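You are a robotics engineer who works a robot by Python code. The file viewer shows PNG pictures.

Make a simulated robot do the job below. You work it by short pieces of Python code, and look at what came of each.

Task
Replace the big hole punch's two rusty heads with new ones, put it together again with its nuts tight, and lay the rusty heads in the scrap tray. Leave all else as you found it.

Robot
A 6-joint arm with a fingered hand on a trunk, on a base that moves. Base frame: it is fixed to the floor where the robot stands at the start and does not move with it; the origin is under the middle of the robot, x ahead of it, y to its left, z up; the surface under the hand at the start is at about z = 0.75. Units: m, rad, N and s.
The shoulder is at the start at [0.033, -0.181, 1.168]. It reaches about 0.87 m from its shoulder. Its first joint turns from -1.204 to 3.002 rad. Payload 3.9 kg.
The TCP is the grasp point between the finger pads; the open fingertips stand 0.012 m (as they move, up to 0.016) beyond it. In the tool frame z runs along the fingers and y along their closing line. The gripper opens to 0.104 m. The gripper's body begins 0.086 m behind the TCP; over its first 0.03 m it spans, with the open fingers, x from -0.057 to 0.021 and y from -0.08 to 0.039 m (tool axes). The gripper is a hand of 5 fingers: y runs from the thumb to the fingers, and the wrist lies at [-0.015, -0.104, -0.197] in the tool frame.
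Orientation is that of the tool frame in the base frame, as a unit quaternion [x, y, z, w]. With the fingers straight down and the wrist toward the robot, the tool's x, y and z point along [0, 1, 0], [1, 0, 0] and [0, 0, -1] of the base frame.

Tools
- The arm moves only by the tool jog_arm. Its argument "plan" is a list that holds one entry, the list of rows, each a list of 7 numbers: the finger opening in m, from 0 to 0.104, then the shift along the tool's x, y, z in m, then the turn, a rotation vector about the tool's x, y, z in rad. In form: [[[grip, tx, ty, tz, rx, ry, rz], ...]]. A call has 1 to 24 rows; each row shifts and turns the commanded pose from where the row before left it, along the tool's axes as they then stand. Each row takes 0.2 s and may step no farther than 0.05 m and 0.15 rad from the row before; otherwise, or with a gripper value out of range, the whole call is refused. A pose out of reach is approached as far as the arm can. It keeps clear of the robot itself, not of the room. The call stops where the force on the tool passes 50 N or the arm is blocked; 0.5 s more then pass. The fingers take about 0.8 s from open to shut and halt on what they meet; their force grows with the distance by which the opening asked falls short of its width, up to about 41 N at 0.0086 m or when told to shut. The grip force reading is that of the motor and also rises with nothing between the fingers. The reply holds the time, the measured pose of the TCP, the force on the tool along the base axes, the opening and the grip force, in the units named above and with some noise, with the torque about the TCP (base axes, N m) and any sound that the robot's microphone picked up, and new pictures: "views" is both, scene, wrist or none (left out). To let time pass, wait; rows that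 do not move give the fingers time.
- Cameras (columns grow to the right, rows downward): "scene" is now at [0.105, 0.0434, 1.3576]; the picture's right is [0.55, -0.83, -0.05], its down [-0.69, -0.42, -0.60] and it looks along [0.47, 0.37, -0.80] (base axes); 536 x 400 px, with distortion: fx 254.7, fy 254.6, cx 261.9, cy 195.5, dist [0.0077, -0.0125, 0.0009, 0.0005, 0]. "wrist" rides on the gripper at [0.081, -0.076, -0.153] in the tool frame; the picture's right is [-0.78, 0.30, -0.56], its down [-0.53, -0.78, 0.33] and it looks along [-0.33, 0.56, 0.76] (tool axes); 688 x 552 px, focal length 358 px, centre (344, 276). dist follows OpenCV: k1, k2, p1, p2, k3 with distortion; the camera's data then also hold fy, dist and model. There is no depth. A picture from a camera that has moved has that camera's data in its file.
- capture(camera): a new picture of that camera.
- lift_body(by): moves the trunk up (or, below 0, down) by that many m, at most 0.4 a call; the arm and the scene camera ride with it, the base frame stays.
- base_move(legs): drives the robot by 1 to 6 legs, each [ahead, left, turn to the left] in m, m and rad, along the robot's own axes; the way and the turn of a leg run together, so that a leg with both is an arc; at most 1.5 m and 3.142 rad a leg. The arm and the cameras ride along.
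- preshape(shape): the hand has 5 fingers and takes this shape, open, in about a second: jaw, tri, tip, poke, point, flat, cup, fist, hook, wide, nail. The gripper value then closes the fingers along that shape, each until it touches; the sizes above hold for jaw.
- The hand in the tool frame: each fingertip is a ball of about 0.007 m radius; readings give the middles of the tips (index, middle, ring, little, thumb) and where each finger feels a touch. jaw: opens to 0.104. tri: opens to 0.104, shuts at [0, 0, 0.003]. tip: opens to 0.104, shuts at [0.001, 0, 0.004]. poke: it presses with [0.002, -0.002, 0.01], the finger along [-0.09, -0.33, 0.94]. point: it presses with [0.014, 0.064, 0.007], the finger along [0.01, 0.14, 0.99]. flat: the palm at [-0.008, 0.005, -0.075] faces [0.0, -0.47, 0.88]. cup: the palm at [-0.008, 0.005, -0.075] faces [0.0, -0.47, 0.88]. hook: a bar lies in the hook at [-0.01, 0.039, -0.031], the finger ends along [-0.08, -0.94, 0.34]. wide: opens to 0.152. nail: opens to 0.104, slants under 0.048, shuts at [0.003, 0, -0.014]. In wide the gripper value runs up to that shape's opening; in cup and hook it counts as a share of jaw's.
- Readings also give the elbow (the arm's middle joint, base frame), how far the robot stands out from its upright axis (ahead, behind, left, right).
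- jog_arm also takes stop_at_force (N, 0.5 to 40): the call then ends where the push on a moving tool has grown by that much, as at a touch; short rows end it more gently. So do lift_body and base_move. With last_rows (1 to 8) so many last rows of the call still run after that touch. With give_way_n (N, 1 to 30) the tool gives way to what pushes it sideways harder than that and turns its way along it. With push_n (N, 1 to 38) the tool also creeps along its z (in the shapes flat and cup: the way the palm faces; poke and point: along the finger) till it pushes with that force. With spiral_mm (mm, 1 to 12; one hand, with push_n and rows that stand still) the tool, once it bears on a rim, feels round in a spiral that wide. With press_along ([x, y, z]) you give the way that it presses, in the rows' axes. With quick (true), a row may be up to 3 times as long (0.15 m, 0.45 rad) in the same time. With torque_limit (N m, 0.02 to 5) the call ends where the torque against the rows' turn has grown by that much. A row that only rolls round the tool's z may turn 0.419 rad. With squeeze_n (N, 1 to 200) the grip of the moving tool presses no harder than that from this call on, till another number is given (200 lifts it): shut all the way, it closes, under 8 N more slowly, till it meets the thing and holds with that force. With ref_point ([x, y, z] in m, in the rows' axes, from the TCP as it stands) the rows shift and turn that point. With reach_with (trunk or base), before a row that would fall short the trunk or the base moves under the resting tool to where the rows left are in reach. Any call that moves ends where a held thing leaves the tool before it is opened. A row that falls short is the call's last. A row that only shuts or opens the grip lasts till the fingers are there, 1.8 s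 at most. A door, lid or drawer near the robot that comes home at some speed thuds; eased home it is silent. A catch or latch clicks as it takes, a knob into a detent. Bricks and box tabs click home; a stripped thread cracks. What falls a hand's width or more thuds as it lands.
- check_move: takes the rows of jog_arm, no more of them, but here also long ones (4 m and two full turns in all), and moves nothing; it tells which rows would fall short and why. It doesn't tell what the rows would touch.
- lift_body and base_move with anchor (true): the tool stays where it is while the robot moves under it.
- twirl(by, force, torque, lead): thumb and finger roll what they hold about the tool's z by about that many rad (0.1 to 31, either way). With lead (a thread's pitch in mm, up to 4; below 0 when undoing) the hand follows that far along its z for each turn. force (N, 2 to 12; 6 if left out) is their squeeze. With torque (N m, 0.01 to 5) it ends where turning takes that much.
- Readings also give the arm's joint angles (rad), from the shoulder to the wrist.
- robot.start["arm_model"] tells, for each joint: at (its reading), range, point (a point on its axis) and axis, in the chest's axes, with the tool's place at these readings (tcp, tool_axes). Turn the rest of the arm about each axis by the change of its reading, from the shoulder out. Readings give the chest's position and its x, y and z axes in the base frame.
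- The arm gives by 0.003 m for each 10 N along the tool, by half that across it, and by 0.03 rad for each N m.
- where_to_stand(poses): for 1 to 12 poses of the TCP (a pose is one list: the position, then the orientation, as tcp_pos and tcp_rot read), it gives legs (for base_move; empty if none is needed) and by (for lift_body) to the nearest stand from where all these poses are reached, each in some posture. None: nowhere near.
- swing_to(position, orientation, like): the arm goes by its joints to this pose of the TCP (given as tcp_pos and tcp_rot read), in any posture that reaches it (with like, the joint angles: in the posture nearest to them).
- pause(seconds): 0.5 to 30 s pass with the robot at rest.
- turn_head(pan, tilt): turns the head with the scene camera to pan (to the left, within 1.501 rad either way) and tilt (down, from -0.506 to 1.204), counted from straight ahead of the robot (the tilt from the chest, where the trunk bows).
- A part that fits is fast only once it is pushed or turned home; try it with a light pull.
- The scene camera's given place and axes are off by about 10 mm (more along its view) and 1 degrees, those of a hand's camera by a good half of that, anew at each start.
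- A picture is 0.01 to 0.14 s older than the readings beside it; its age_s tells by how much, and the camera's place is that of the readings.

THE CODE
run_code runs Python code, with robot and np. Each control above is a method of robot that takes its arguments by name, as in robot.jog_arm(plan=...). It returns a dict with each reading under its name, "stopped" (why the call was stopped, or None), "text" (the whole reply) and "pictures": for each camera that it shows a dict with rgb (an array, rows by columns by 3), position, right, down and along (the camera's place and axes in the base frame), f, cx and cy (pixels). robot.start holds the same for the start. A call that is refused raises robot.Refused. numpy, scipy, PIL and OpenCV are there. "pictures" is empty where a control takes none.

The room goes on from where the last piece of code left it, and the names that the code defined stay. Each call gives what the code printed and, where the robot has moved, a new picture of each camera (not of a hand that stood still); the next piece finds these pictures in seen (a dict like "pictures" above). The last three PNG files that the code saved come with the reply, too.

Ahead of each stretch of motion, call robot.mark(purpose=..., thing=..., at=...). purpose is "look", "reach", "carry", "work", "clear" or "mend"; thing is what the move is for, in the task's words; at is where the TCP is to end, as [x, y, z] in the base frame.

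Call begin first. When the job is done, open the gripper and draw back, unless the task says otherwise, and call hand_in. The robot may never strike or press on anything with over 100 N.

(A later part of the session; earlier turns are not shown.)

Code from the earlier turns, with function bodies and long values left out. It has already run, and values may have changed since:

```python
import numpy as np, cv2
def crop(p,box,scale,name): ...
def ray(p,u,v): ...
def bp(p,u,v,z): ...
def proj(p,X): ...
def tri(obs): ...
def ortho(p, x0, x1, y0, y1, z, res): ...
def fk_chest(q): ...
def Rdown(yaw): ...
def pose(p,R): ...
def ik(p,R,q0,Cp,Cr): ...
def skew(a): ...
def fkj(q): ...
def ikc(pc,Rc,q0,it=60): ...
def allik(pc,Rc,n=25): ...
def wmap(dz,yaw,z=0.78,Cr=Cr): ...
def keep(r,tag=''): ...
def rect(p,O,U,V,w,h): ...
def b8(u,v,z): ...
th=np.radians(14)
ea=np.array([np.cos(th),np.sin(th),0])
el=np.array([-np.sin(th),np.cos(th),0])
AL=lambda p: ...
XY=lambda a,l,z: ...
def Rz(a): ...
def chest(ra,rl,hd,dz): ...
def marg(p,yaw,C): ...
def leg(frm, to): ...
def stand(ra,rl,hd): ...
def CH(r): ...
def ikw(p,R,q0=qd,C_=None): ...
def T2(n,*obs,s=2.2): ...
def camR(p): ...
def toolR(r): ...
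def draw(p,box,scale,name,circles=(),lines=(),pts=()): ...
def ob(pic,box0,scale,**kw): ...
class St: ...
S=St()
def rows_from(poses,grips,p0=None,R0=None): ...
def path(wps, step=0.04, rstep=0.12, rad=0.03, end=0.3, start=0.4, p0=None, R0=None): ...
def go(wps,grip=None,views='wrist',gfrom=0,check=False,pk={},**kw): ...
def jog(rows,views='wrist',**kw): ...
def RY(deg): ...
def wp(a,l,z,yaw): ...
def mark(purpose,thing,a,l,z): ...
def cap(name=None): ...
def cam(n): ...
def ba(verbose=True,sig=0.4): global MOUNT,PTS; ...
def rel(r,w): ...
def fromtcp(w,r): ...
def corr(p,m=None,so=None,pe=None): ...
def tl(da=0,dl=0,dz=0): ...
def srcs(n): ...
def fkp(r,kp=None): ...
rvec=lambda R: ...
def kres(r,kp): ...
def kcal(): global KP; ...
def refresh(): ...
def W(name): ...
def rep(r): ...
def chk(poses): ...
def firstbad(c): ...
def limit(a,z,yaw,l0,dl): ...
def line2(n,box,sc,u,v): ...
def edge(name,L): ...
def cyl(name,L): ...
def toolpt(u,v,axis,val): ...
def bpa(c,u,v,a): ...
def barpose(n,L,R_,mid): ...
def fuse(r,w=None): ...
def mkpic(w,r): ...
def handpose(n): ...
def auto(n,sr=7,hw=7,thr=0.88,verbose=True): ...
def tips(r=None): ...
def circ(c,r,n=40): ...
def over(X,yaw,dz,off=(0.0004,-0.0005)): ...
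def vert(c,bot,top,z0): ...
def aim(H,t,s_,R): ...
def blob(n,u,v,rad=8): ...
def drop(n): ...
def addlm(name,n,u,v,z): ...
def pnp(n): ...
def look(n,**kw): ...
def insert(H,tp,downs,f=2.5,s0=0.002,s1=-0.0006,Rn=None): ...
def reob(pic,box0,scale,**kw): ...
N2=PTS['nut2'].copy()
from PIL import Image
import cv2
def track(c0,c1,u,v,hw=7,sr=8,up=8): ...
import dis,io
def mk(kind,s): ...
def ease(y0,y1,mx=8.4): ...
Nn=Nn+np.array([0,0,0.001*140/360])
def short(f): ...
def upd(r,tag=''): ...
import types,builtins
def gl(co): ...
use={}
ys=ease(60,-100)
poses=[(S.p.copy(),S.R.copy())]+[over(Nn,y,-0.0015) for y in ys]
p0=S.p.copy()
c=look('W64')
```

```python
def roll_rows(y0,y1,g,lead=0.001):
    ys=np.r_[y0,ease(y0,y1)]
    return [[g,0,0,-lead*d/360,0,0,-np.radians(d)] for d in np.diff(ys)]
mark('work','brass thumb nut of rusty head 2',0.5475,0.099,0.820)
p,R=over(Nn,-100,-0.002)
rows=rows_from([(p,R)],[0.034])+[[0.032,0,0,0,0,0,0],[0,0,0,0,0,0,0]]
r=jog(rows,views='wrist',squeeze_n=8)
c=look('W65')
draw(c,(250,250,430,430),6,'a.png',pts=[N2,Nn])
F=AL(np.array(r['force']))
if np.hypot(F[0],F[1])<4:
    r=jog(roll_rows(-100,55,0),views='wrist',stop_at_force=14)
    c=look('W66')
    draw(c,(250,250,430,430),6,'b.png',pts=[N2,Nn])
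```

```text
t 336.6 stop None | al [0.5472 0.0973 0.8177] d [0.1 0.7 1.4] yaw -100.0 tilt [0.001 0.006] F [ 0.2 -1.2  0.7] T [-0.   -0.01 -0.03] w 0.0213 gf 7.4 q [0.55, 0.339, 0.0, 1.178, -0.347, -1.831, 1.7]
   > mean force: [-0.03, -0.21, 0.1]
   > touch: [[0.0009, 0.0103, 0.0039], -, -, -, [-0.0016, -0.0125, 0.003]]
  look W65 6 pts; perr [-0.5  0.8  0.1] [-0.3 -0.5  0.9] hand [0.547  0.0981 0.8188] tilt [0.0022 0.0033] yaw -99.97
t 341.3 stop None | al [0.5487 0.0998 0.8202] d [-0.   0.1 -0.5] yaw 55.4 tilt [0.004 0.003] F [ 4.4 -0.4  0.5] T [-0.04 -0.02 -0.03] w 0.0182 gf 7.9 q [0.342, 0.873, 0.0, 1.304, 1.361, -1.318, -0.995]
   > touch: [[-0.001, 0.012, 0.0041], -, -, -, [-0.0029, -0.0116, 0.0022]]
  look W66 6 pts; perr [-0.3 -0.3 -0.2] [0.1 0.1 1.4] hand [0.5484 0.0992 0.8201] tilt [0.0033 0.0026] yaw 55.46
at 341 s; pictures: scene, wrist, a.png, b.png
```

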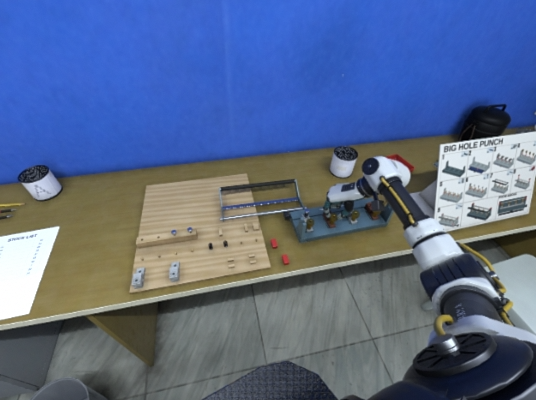

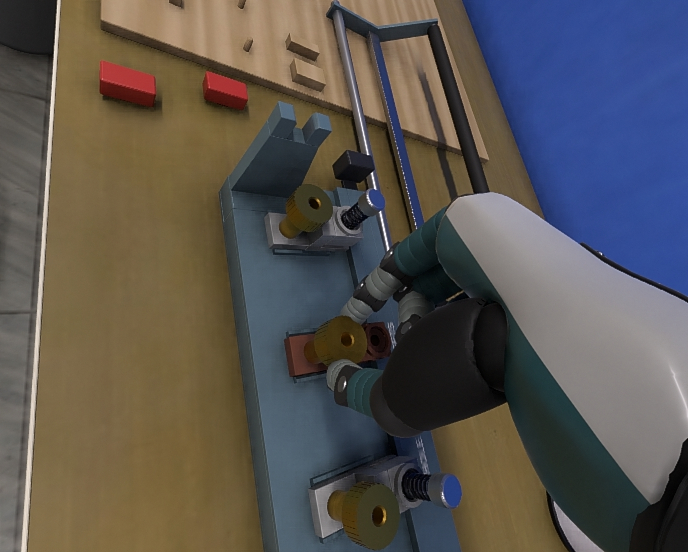

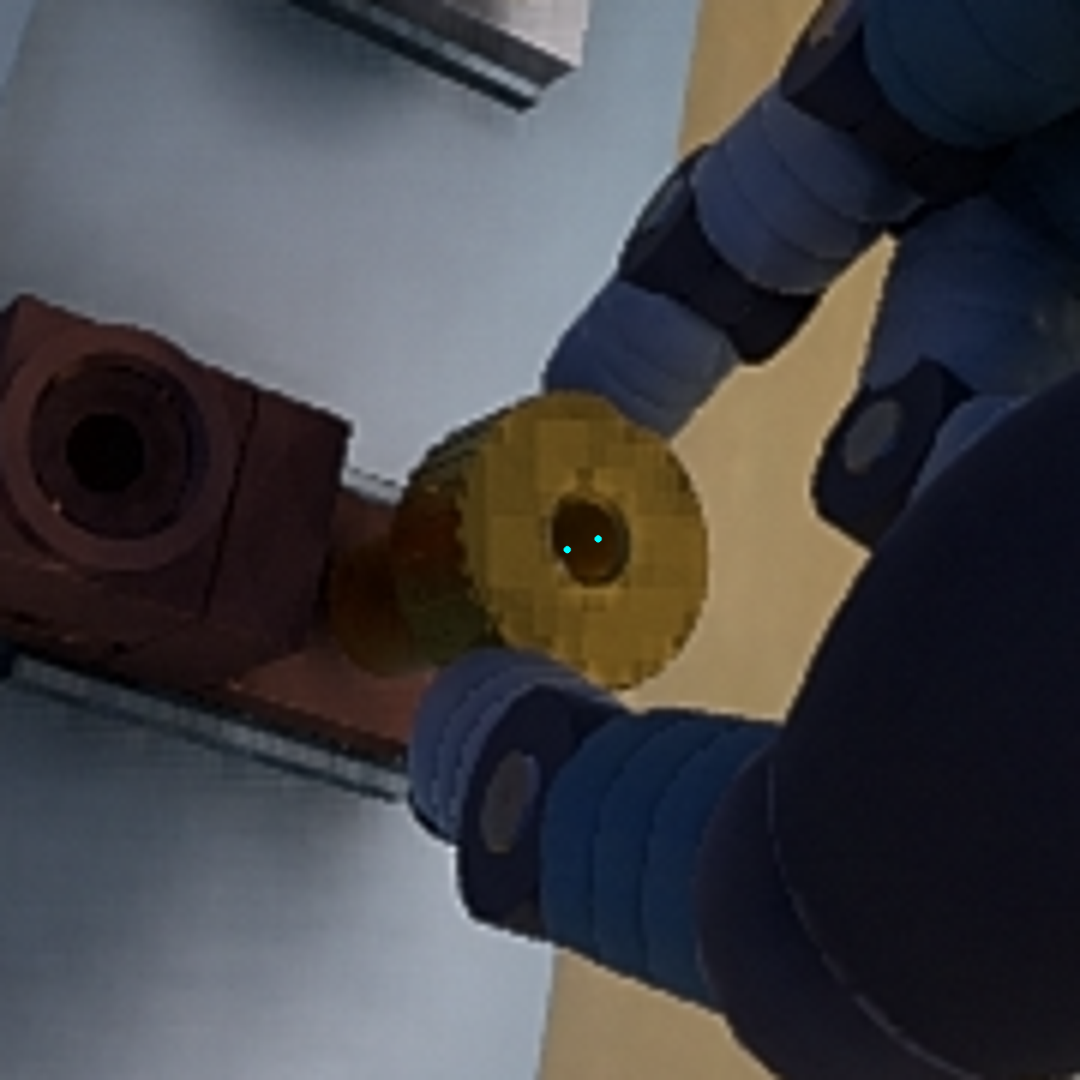

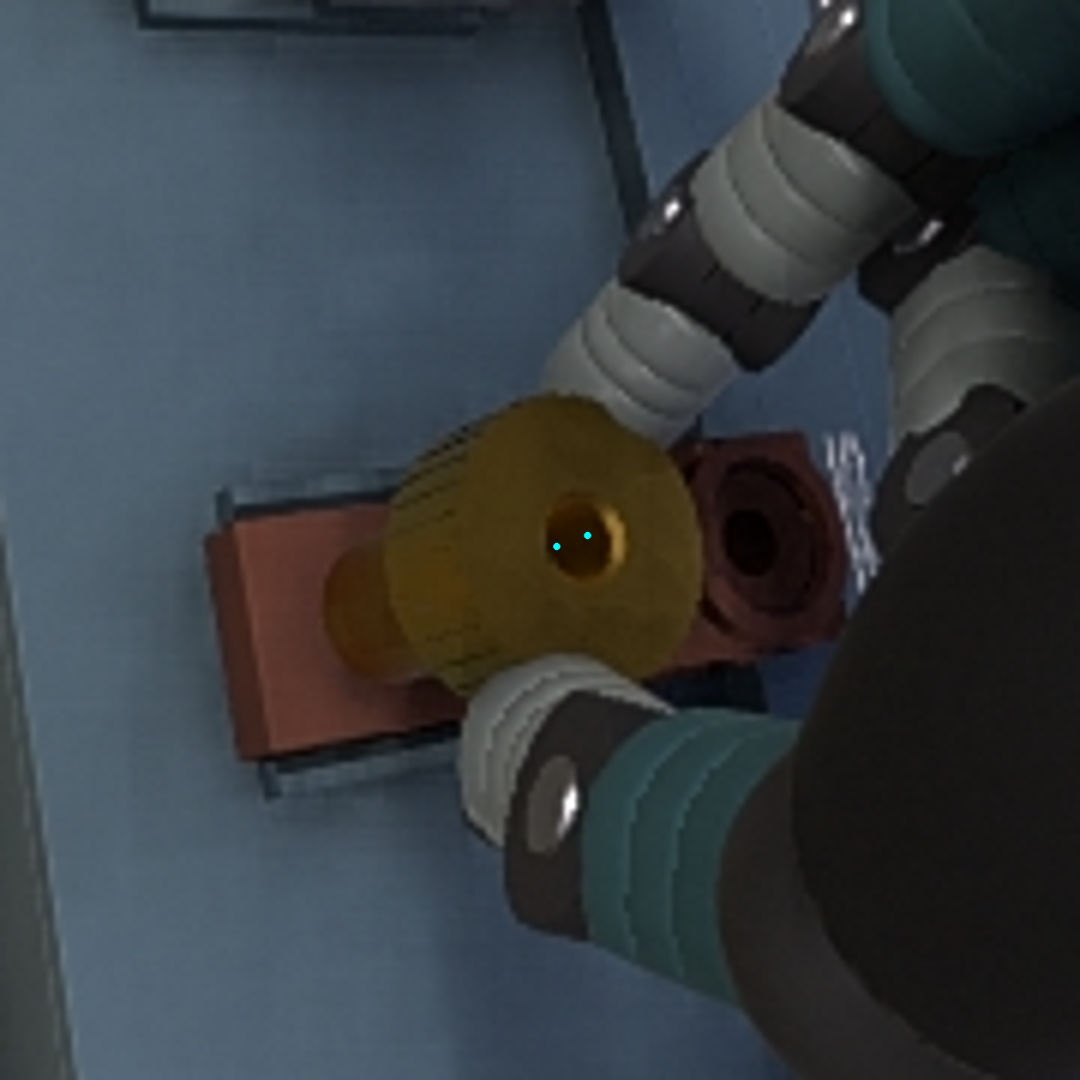

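```python
print(r['fingertips'])
z0=S.p[2]
r=jog([[0,0,0,-0.0015,0,0,0]]*4,views='wrist',stop_at_force=3)
print(r['fingertips'],S.p[2]-z0)
c=look('W67')
draw(c,(250,250,430,430),6,'a.png',pts=[N2,Nn])
```

```text
[[0.0003, 0.0161, 0.0043], [-0.0086, -0.0025, -0.059], [-0.0246, -0.0041, -0.0661], [-0.0369, -0.0052, -0.0702], [-0.0039, -0.0167, 0.0024]]
t 342.6 stop stopped in row 4: the force on the tool changed by as much as was asked; the commanded pose now lies on the row's line, as far along as the tool got | al [0.5484 0.0996 0.8206] d [ 0.3  0.6 -0.4] yaw 55.8 tilt [0.003 0.006] F [ 3.6 -1.5 -1.9] T [0.   0.01 0.03] w 0.0182 gf 8.1 q [0.346, 0.873, 0.0, 1.3, 1.365, -1.325, -1.002]
   > touch: [[-0.0012, 0.0118, 0.0042], -, -, -, [-0.0023, -0.0128, 0.0017]]
   > stopped in row 4: the force on the tool changed by as much as was asked; the commanded pose now lies on the row's line, as far along as the tool got
[[0.0003, 0.0161, 0.0043], [-0.0086, -0.0025, -0.059], [-0.0246, -0.0041, -0.0661], [-0.0369, -0.0052, -0.0702], [-0.0032, -0.0168, 0.0025]] 0.0005468737503315779
  look W67 5 pts; perr [-0.3 -0.  -0.2] [ 0.3 -1.2  0.3] hand [0.5482 0.0996 0.8204] tilt [0.0031 0.0054] yaw 55.75
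at 343 s; pictures: scene, wrist, a.png
```

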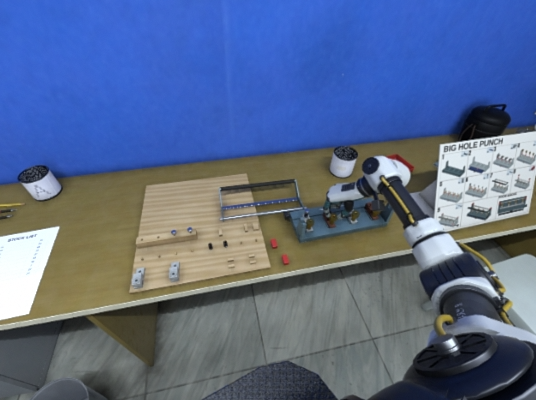

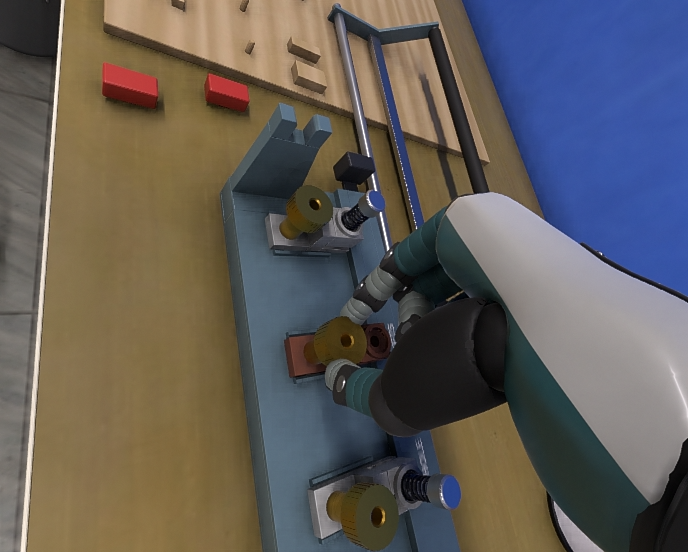

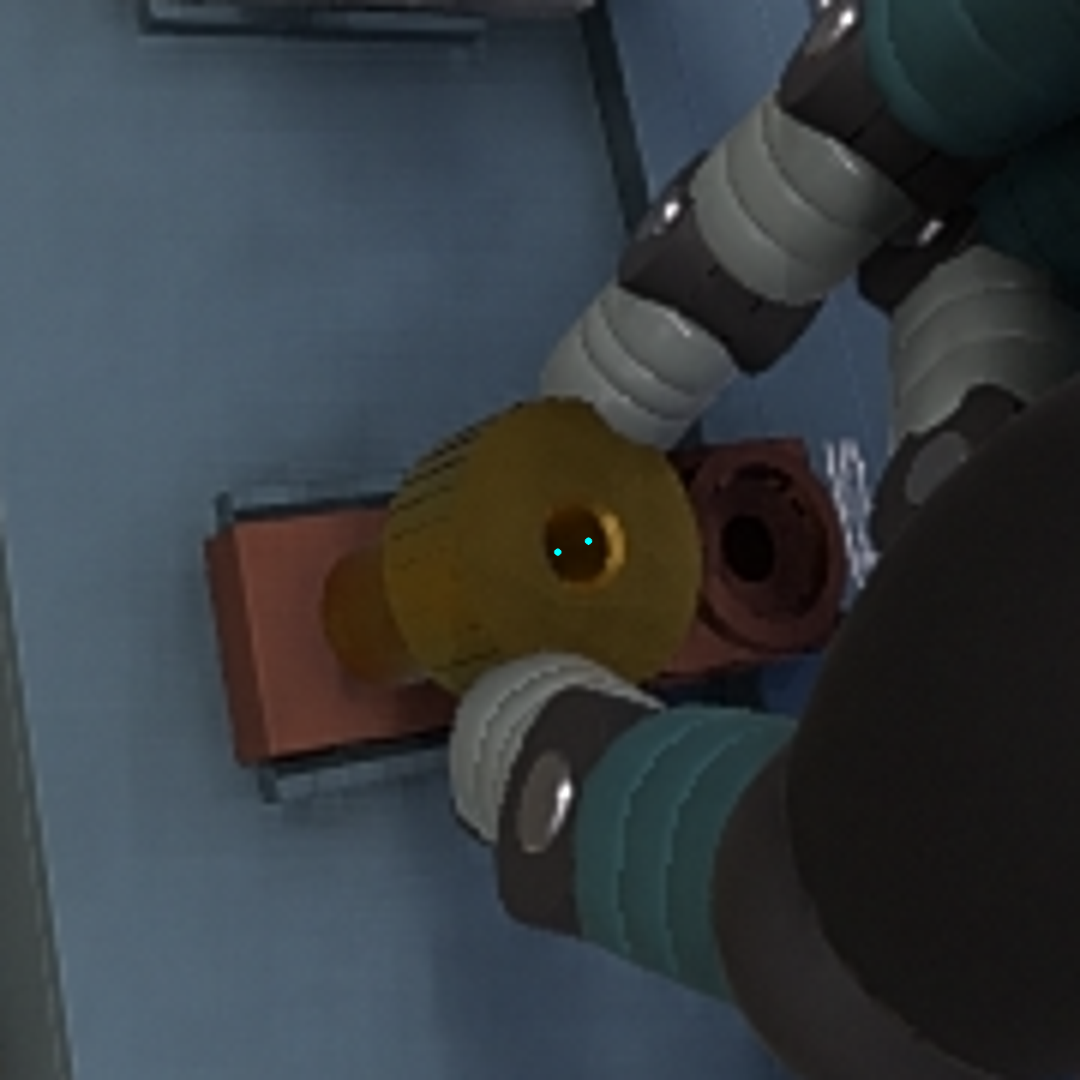

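```python
T2L=XY(0.5357,0.1100,0.7818);T2R=XY(0.5357,0.0882,0.7818)
obsn={'W58':((603,525),(247,565),(362,767)),'W59':((598,541),(240,586),(357,787)),'W60':((587,527),(263,488),(251,717)),
 'W63':((651,581),(300,547),(322,786)),'W66':((584,538),(237,520),(270,755)),'W67':((583,543),(235,523),(269,757))}
for n_,(h_,l_,r_) in obsn.items():
    c=cam(n_);px=lambda t:np.array(t)/6+250-0.5+0.0
    off=((px(l_)-proj(c,T2L)[0])+(px(r_)-proj(c,T2R)[0]))/2
    hh=px(h_)-off
    b0=proj(c,N2)[0];d_=proj(c,N2+np.array([0,0,0.004]))[0]-b0
    t_=(hh-b0)@d_/(d_@d_)*4
    print(n_,np.round(off,2),'rise %.2f'%t_,'perp px %.2f'%np.cross(np.r_[d_/np.linalg.norm(d_),0],np.r_[hh-b0,0])[2])
ims=[]
for n_ in ['W58','W60','W63','W67']:
    c=cam(n_);u,v=proj(c,XY(0.5475,0.099,0.785))[0]
    ims.append(Image.fromarray(c['rgb']).crop((int(u)-30,int(v)-25,int(u)+25,int(v)+25)).resize((660,600),Image.BICUBIC))
im=Image.new('RGB',(1320,1200))
for i_,x_ in enumerate(ims): im.paste(x_,((i_%2)*660,(i_//2)*600))
Image.fromarray(np.clip((np.array(im)/255.)**0.7*330,0,255).astype(np.uint8)).save('a.png')
```

```text
W58 [-1.32 -0.2 ] rise 0.81 perp px 0.40
W59 [-1.07  0.22] rise 1.64 perp px -0.13
W60 [-1.45  0.45] rise 4.14 perp px -0.65
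W63 [-0.97  0.03] rise 5.04 perp px 0.21
W66 [-0.95  0.3 ] rise 4.74 perp px -0.30
W67 [-1.44 -0.18] rise 4.76 perp px 0.11
at 343 s; pictures: a.png
```

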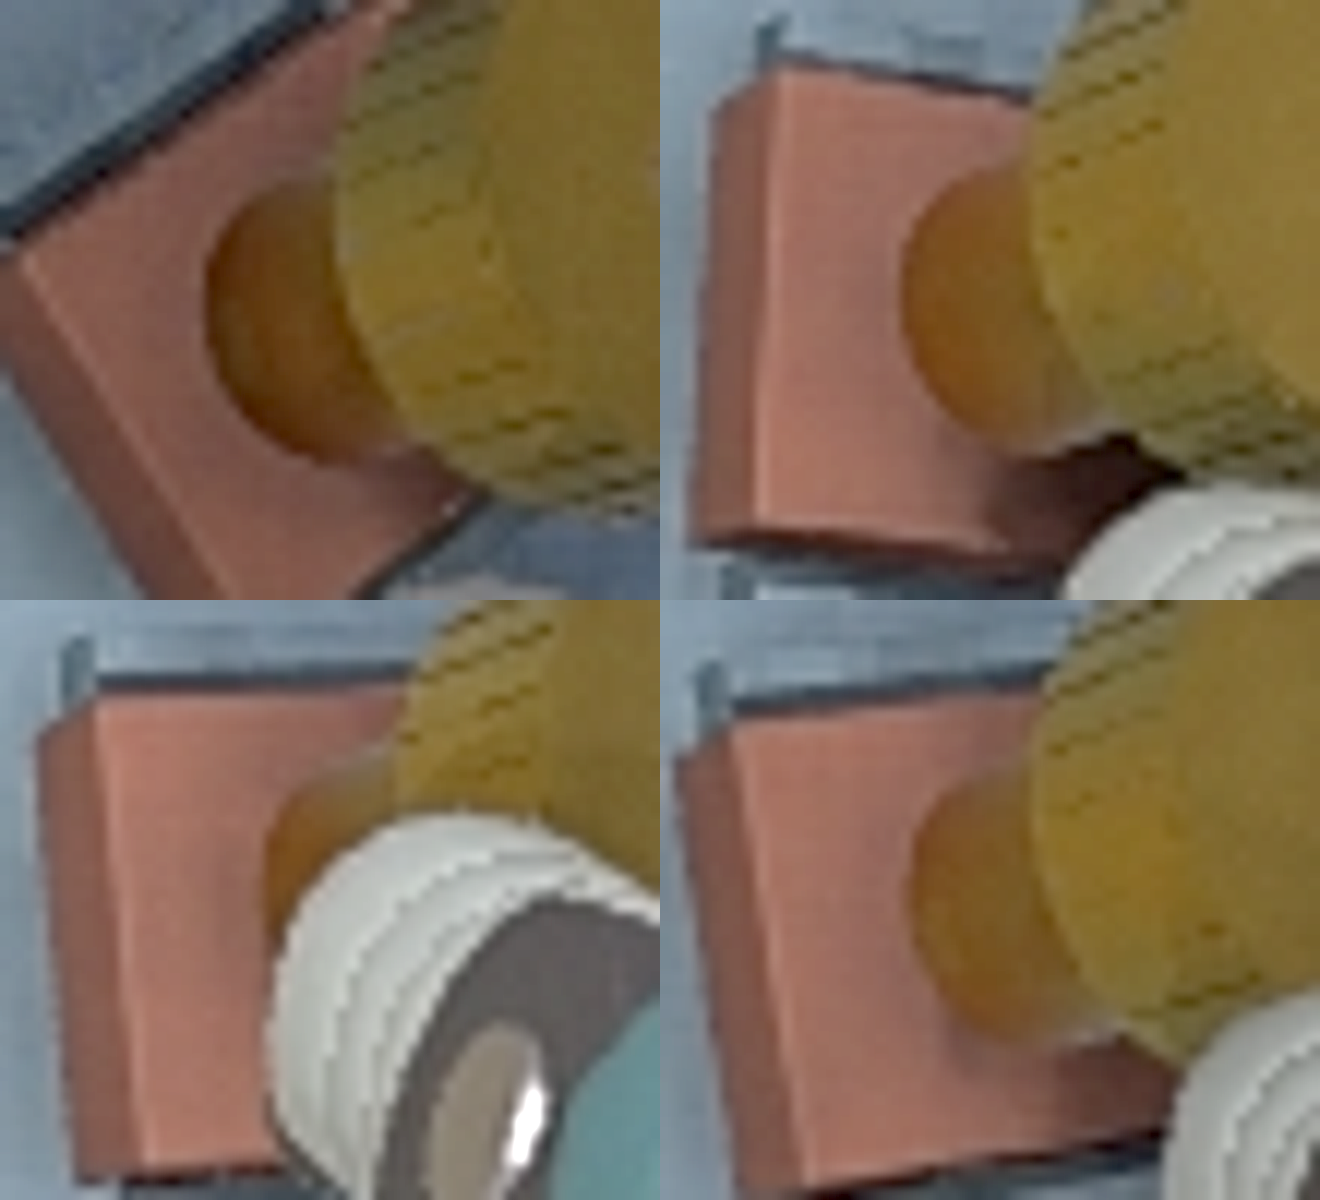

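```python
Nn=N2+np.array([0,0,0.004])
mark('work','brass thumb nut of rusty head 2',0.5475,0.099,0.835)
r=jog([[0.030,0,0,0,0,0,0]],views='wrist')
c=look('W68')
p,R=over(Nn,55,-0.002)
rows=rows_from([(p,R)],[0.030])+[[0.030,0,0,0,0,0,0],[0,0,0,0,0,0,0]]
r=jog(rows,views='wrist',squeeze_n=8)
print(r['fingertips'])
c=look('W69')
draw(c,(250,250,430,430),6,'a.png',pts=[N2,Nn])
z0=S.p[2]
r=jog([[0,0,0,-0.002,0,0,0]]*3+[[0,0,0,-0.004,0,0,0]]*3,views='wrist',stop_at_force=4)
print(r['fingertips'],S.p[2]-z0)
c=look('W70')
draw(c,(250,250,430,430),6,'b.png',pts=[N2,Nn])
```

```text
t 344.3 stop None | al [0.547  0.1015 0.8208] d [ 1.2 -1.6 -0.3] yaw 55.8 tilt [0.002 0.01 ] F [-0.4 -0.   0.1] T [-0.   -0.01 -0.02] w 0.0311 gf 0.0 q [0.351, 0.869, 0.0, 1.293, 1.365, -1.328, -1.005]
   > mean force: [1.12, -0.46, -0.37]
  look W68 8 pts; perr [ 0.3 -0.7 -0.3] [-0.8 -0.4  1.6] hand [0.5479 0.0997 0.8205] tilt [0.0014 0.0069] yaw 55.84
t 346.2 stop None | al [0.5463 0.1013 0.8191] d [ 0.2 -1.4  0.1] yaw 54.6 tilt [-0.003 -0.002] F [-0.6  1.  -0.6] T [-0.   -0.01  0.05] w 0.0168 gf 7.9 q [0.337, 0.869, 0.0, 1.311, 1.346, -1.314, -0.974]
   > mean force: [0.02, 0.59, 0.09]
   > touch: [[-0.0011, 0.0117, 0.004], -, -, -, [0.0008, -0.0115, 0.0032]]
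[[0.0004, 0.0162, 0.0042], [-0.0091, -0.0042, -0.052], [-0.0248, -0.0074, -0.0597], [-0.0356, -0.0062, -0.0656], [0.0002, -0.0171, 0.0036]]
  look W69 6 pts; perr [ 0.7 -0.8 -0.2] [-0.4  0.3  1.1] hand [0.5468 0.0992 0.8189] tilt [-0.0035 -0.0036] yaw 54.53
t 347.4 stop stopped in row 3: the force on the tool changed by as much as was asked; the commanded pose now lies on the row's line, as far along as the tool got | al [0.5461 0.0998 0.8199] d [ 0.6 -0.7 -0.4] yaw 54.5 tilt [-0.004 -0.004] F [ 0.3  1.3 -2.1] T [ 0.01 -0.03  0.  ] w 0.0162 gf 8.0 q [0.335, 0.873, 0.0, 1.314, 1.347, -1.314, -0.97]
   > touch: [[-0.0009, 0.0118, 0.0042], -, -, -, [0.0014, -0.0119, 0.0028]]
   > stopped in row 3: the force on the tool changed by as much as was asked; the commanded pose now lies on the row's line, as far along as the tool got
[[-0.0004, 0.0169, 0.0038], [-0.0075, -0.0029, -0.058], [-0.0253, -0.005, -0.0644], [-0.0371, -0.0052, -0.0712], [0.0002, -0.0171, 0.0036]] 0.00045581306662667576
  look W70 7 pts; perr [ 0.4 -0.2  0.2] [-0.5 -0.8  0.4] hand [0.5466 0.099  0.8195] tilt [-0.0045 -0.0045] yaw 54.49
at 347 s; pictures: scene, wrist, a.png, b.png
```

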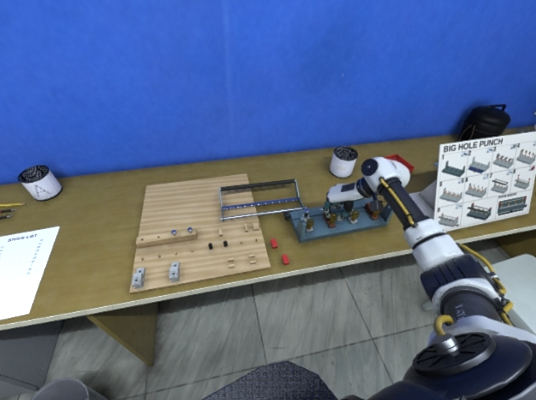

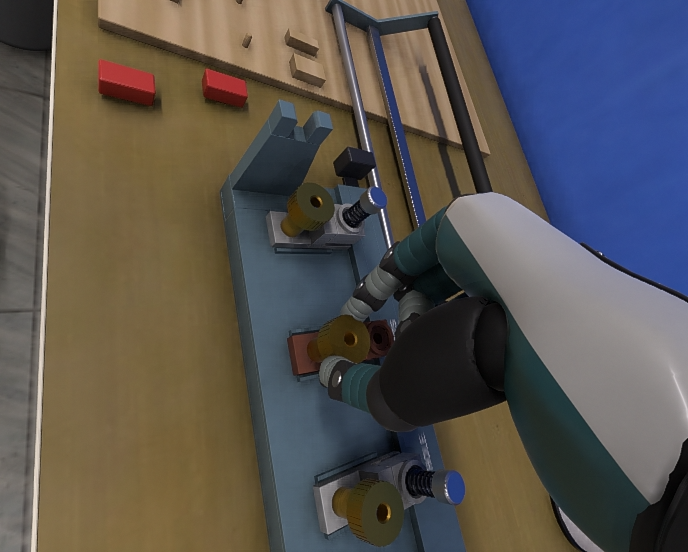

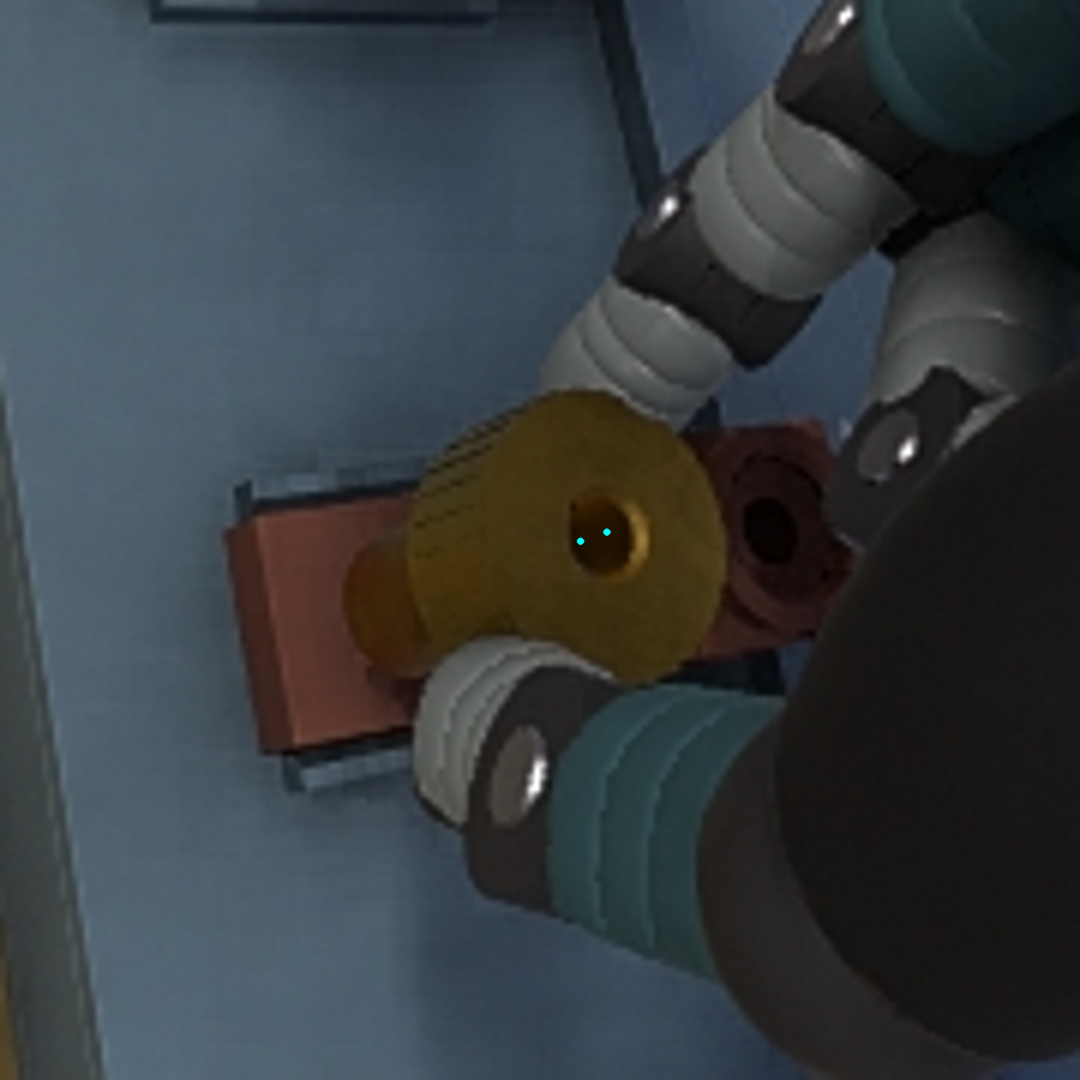

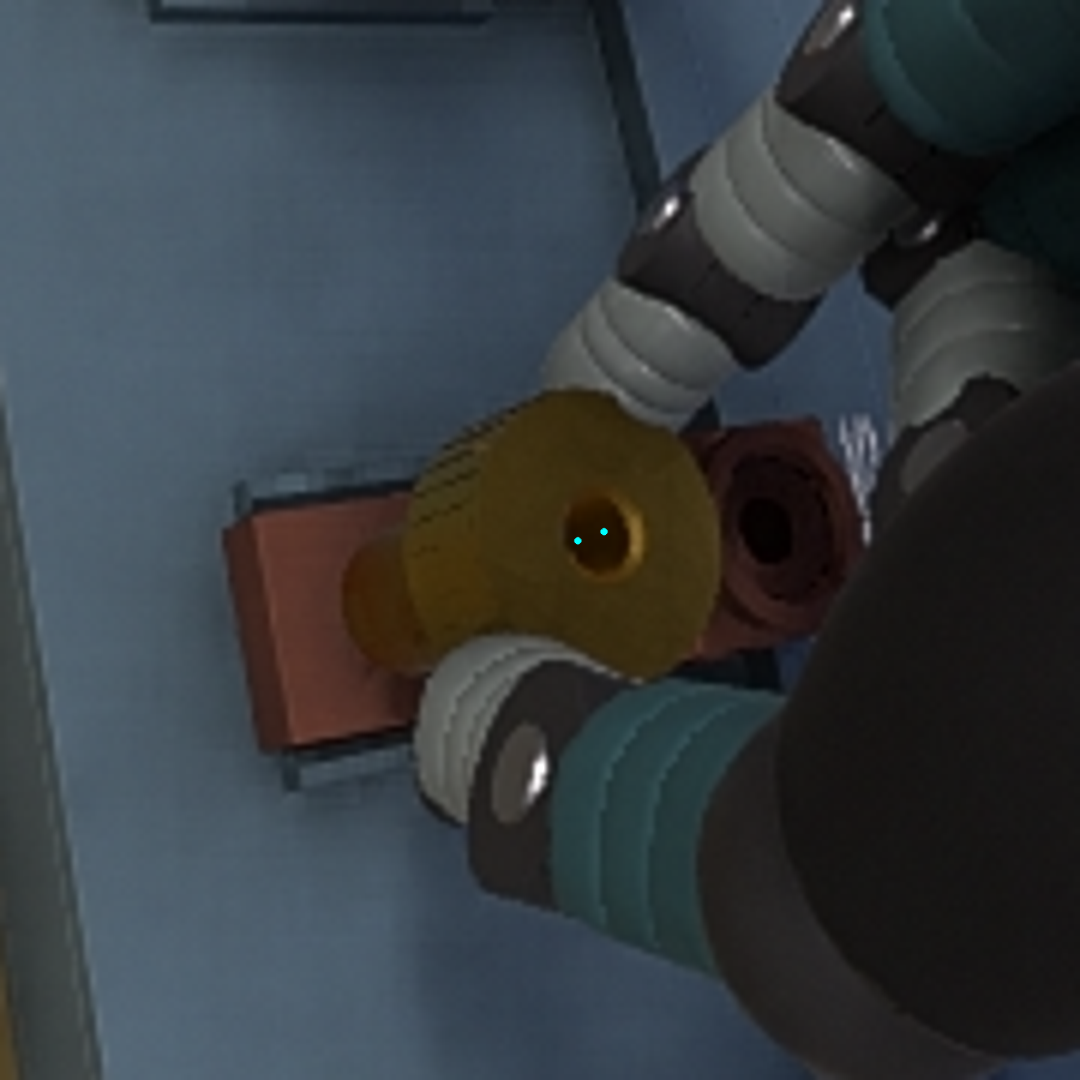

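```python
def yawnow(): return float(np.degrees(np.arctan2(S.R[1,1],S.R[0,1])-th))
NW=[71]
def lk(**kw):
    n='W%d'%NW[0];NW[0]+=1
    return look(n,**kw)
def windback(N,y0,dz=-0.002,g=0.034):
    ys=ease(yawnow(),y0)
    poses=[over(N,y,dz) for y in ys]
    poses[0]=((S.p+poses[0][0])/2,poses[0][1])
    rows=[[g,0,0,0,0,0,0]]+rows_from(poses,[g]*len(poses))
    return jog(rows,views='wrist')
def pinch(N,y0,dz=-0.002,g=0.030,sq=7):
    p,R=over(N,y0,dz)
    return jog(rows_from([(p,R)],[g])+[[g,0,0,0,0,0,0],[0,0,0,0,0,0,0]],views='wrist',squeeze_n=sq)
mark('work','brass thumb nut of rusty head 2',0.5475,0.099,0.822)
windback(Nn,-100);c=lk()
draw(c,(250,250,430,430),6,'a.png',pts=[N2,Nn])
r=pinch(Nn,-100);print(r['fingertips'])
rows=roll_rows(-100,55,0)
for k_ in range(3): rows[k_][3]-=0.0003
r=jog(rows,views='wrist',stop_at_force=12);print(r['fingertips'])
c=lk();draw(c,(250,250,430,430),6,'b.png',pts=[N2,Nn])
```

```text
t 352.8 stop None | al [0.5459 0.0963 0.8173] d [1.  2.1 0.4] yaw -100.2 tilt [0.003 0.001] F [-0.2 -0.3  0.3] T [-0.   -0.02 -0.03] w 0.034 gf 0.0 q [0.546, 0.34, 0.0, 1.175, -0.349, -1.826, 1.707]
  look W71 4 pts; perr [-0.1  0.1 -0.1] [-0.2 -0.  -1.1] hand [0.5466 0.097  0.8177] tilt [0.0031 0.0005] yaw -100.34
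t 354.6 stop None | al [0.5468 0.0974 0.8185] d [ 0.2  3.5 -0.1] yaw -100.2 tilt [ 0.003 -0.   ] F [-0.4 -0.6  0.5] T [-0.02  0.    0.  ] w 0.0215 gf 3.3 q [0.55, 0.337, 0.0, 1.173, -0.354, -1.827, 1.705]
   > mean force: [-0.08, -0.56, 0.1]
   > touch: [[0.0013, 0.0122, 0.0038], -, -, -, [-0.0022, -0.0121, 0.0035]]
[[-0.0001, 0.0165, 0.0042], [-0.0081, -0.0036, -0.0536], [-0.0249, -0.007, -0.0606], [-0.0357, -0.0063, -0.0658], [-0.0011, -0.0197, 0.0029]]
t 359.2 stop None | al [0.5458 0.1019 0.8202] d [-0.6 -0.5 -0.7] yaw 55.2 tilt [0.001 0.006] F [-3.6  1.9  0.4] T [ 0.    0.01 -0.09] w 0.0219 gf 6.9 q [0.335, 0.873, 0.0, 1.311, 1.363, -1.316, -0.986]
   > touch: [[-0.0016, 0.0106, 0.0028], -, -, -, [-0.0006, -0.0124, 0.0032]]
[[0.0, 0.0153, 0.0029], [-0.0079, -0.0018, -0.0599], [-0.0255, -0.0051, -0.0653], [-0.0362, -0.0059, -0.0702], [0.0015, -0.0182, 0.0036]]
  look W72 8 pts; perr [ 0.5 -0.4 -0.7] [-0.5 -0.1  0.2] hand [0.5459 0.101  0.8195] tilt [0.0009 0.0046] yaw 55.24
at 359 s; pictures: scene, wrist, a.png, b.png
```

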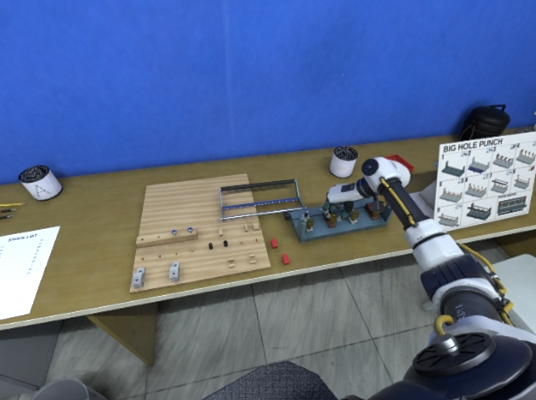

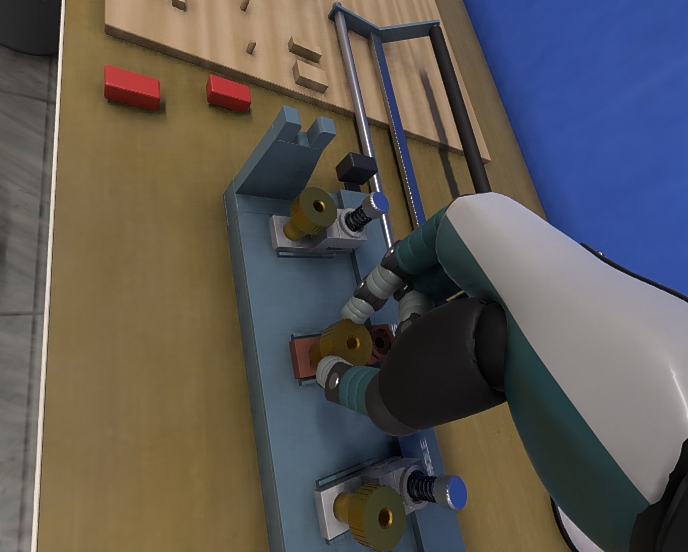

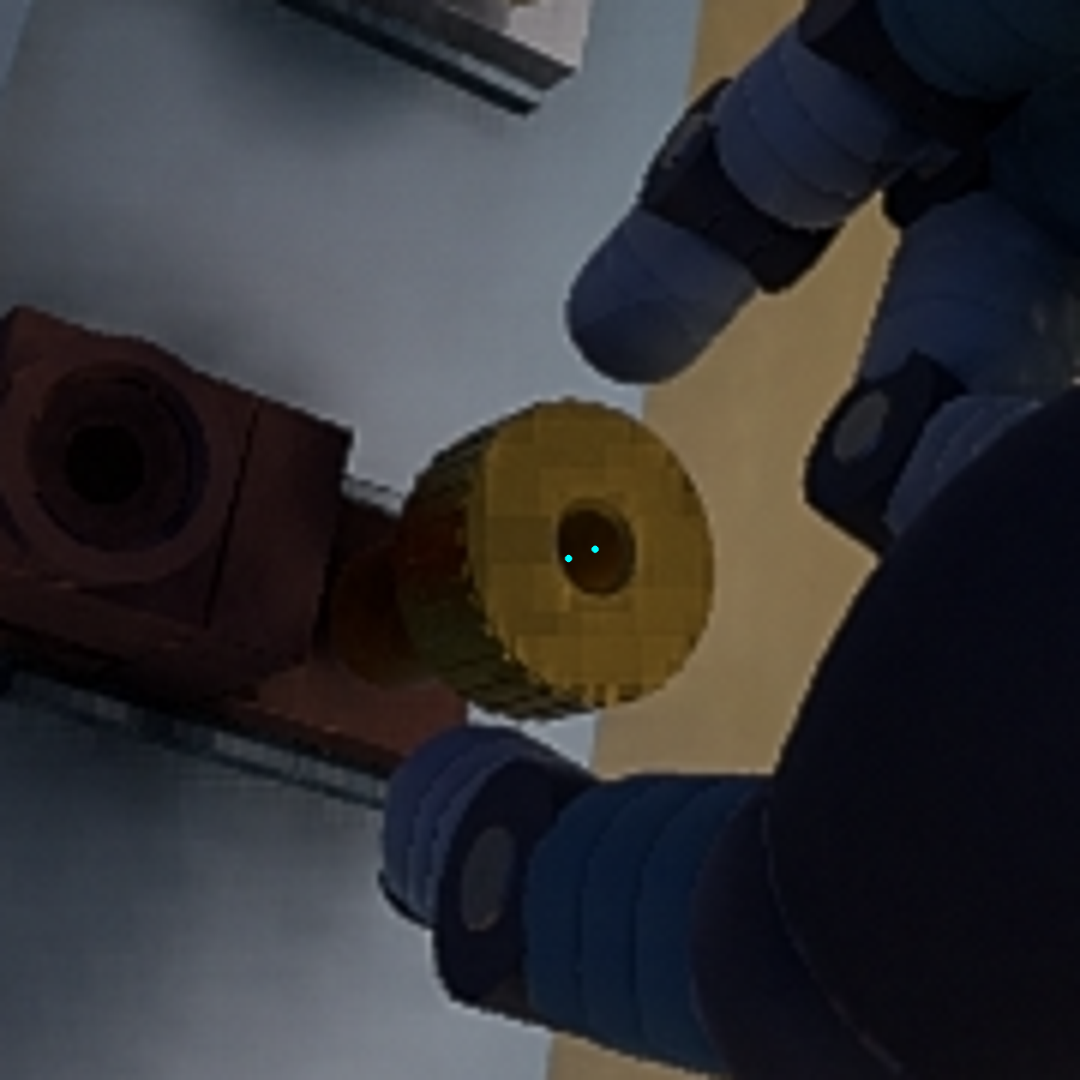

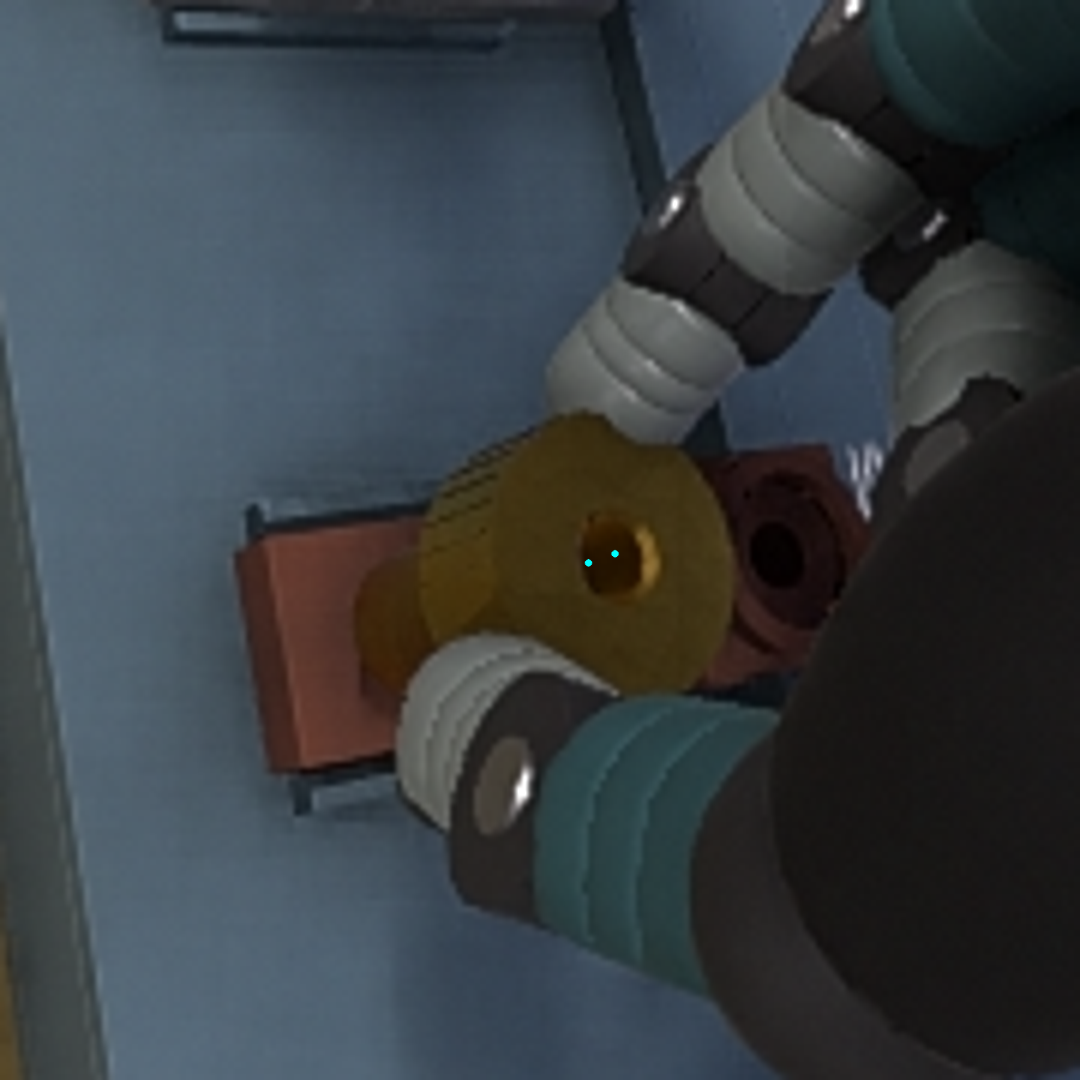

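```python
def rise_between(n0,n1,N0,refs):
    c0,c1=cam(n0),cam(n1)
    def tr(X,hw):
        u0=proj(c0,X)[0];u1=proj(c1,X)[0]
        g0=cv2.resize(mk('gray',0.5)(c0),None,fx=8,fy=8,interpolation=cv2.INTER_CUBIC);g1=cv2.resize(mk('gray',0.5)(c1),None,fx=8,fy=8,interpolation=cv2.INTER_CUBIC)
        # local affine from a horizontal patch
        P_=[X,X+0.003*ea,X+0.003*el]
        A0=np.float32([(proj(c0,q)[0]+.5)*8-.5 for q in P_]);A1=np.float32([(proj(c1,q)[0]+.5)*8-.5 for q in P_])
        g0w=cv2.warpAffine(g0,cv2.getAffineTransform(A0,A1),g0.shape[::-1],flags=cv2.INTER_CUBIC)
        U,V=np.round((u1+.5)*8).astype(int);sr=3
        T_=g0w[V-hw*8:V+hw*8,U-hw*8:U+hw*8];I_=g1[V-(hw+sr)*8:V+(hw+sr)*8,U-(hw+sr)*8:U+(hw+sr)*8]
        m=cv2.matchTemplate(I_,T_,cv2.TM_CCOEFF_NORMED);_,mx,_,l=cv2.minMaxLoc(m)
        return np.array(l)/8-sr,mx
    dn,q=tr(N0,10)
    dr=[tr(X,6) for X in refs]
    off=np.mean([d for d,m in dr if m>0.85],0)
    d_=(proj(c1,N0+np.array([0,0,0.001]))-proj(c1,N0))[0]
    e=dn-off
    print(n0,n1,'nut',dn,round(q,2),'refs',[(d.tolist(),round(m,2)) for d,m in dr],'rise %.2f perp %.2f'%(e@d_/(d_@d_),(d_[0]*e[1]-d_[1]*e[0])/np.linalg.norm(d_)))
B2=XY(0.583,0.099,0.7995)
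for a_,b_ in [('W60','W63'),('W60','W66'),('W63','W66'),('W66','W67'),('W66','W69'),('W69','W70'),('W66','W72'),('W70','W72')]:
    rise_between(a_,b_,Nn,[T2L,T2R,B2])
for a_,b_ in [('W62','W64'),('W64','W65'),('W64','W71'),('W65','W71')]:
    rise_between(a_,b_,Nn,[B2,XY(0.562,0.088,0.80),XY(0.5714,0.0884,0.80)])
```

```text
W60 W63 nut [ 1.75 -0.5 ] 0.91 refs [([0.0, -0.625], 0.9), ([0.75, -0.375], 0.9), ([-1.875, -1.75], 0.75)] rise 1.08 perp 0.44
W60 W66 nut [ 1.375 -0.5  ] 0.95 refs [([0.0, -0.5], 0.88), ([0.5, -0.125], 0.91), ([0.875, -0.125], 0.89)] rise 0.80 perp 0.07
W63 W66 nut [-0.375  0.   ] 0.96 refs [([0.0, 0.125], 0.98), ([-0.375, 0.25], 0.96), ([3.0, 0.25], 0.76)] rise -0.10 perp -0.24
W66 W67 nut [-0.5  -0.25] 0.98 refs [([-0.375, -0.375], 0.97), ([-0.375, -0.375], 0.97), ([-0.5, -0.125], 0.97)] rise -0.08 perp 0.01
W66 W69 nut [-0.125  0.25 ] 0.97 refs [([-0.5, -0.125], 0.95), ([-0.25, -0.125], 0.97), ([-0.125, 0.25], 0.97)] rise 0.06 perp 0.29
W69 W70 nut [-0.125 -0.125] 0.98 refs [([0.0, 0.0], 0.95), ([-0.125, 0.0], 0.97), ([-0.25, -0.25], 0.95)] rise 0.01 perp -0.04
W66 W72 nut [0.125 0.5  ] 0.97 refs [([0.0, 0.0], 0.94), ([0.125, -0.25], 0.95), ([-0.125, 0.375], 0.95)] rise -0.03 perp 0.47
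W70 W72 nut [0.375 0.25 ] 0.97 refs [([0.375, 0.125], 0.93), ([0.5, 0.0], 0.97), ([0.25, 0.375], 0.93)] rise -0.02 perp 0.08
W62 W64 nut [-0.5  -0.25] 0.93 refs [([-0.125, -0.375], 0.95), ([-0.5, -0.625], 0.99), ([-0.875, -1.0], 0.99)] rise -0.11 perp 0.39
W64 W65 nut [0. 0.] 0.95 refs [([-0.125, -0.375], 0.97), ([0.0, 0.0], 1.0), ([-0.125, 0.0], 0.99)] rise 0.03 perp 0.15
W64 W71 nut [0.625 0.   ] 0.97 refs [([0.375, -0.5], 0.96), ([0.375, 0.0], 0.99), ([-1.125, -0.625], 0.99)] rise 0.49 perp 0.60
W65 W71 nut [0.625 0.   ] 0.96 refs [([0.5, -0.125], 0.98), ([0.375, 0.0], 0.99), ([0.375, -0.125], 0.99)] rise 0.14 perp 0.15
at 359 s; pictures: none, as the robot has not moved
```

```python
def unroll(n,N0,r=0.012,z0=-0.0115,z1=-0.0005,a0=0,a1=360):
    c=cam(n);ang=np.radians(np.arange(a0,a1,0.25));zs=np.linspace(z1,z0,60)
    X=N0[None,None]+r*(np.cos(ang)[None,:,None]*ea+np.sin(ang)[None,:,None]*el)+zs[:,None,None]*np.array([0,0,1.])
    uv=proj(c,X.reshape(-1,3)).reshape(60,-1,2).astype(np.float32)
    return cv2.remap(c['rgb'],uv[...,0],uv[...,1],cv2.INTER_CUBIC)
names=['W58','W59','W60','W63','W66','W67','W69','W70','W72']
ims=[]
for n_ in names:
    c=cam(n_);u,v=proj(c,Nn if n_ not in('W58','W59') else N2)[0]
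    x_=Image.fromarray(c['rgb']).crop((int(u)-40,int(v)-30,int(u)+5,int(v)+15)).resize((450,450),Image.BICUBIC)
    ims.append(x_)
im=Image.new('RGB',(1350,1350))
for i_,x_ in enumerate(ims): im.paste(x_,((i_%3)*450,(i_//3)*450))
Image.fromarray(np.clip((np.array(im)/255.)**0.8*450,0,255).astype(np.uint8)).save('a.png')
ims=[]
for n_ in ['W62','W64','W65','W71']:
    c=cam(n_);u,v=proj(c,Nn)[0]
    ims.append(Image.fromarray(c['rgb']).crop((int(u)-40,int(v)-30,int(u)+25,int(v)+35)).resize((650,650),Image.BICUBIC))
im=Image.new('RGB',(1300,1300))
for i_,x_ in enumerate(ims): im.paste(x_,((i_%2)*650,(i_//2)*650))
Image.fromarray(np.clip((np.array(im)/255.)**0.7*350,0,255).astype(np.uint8)).save('b.png')
```

```text
at 359 s; pictures: a.png, b.png
```

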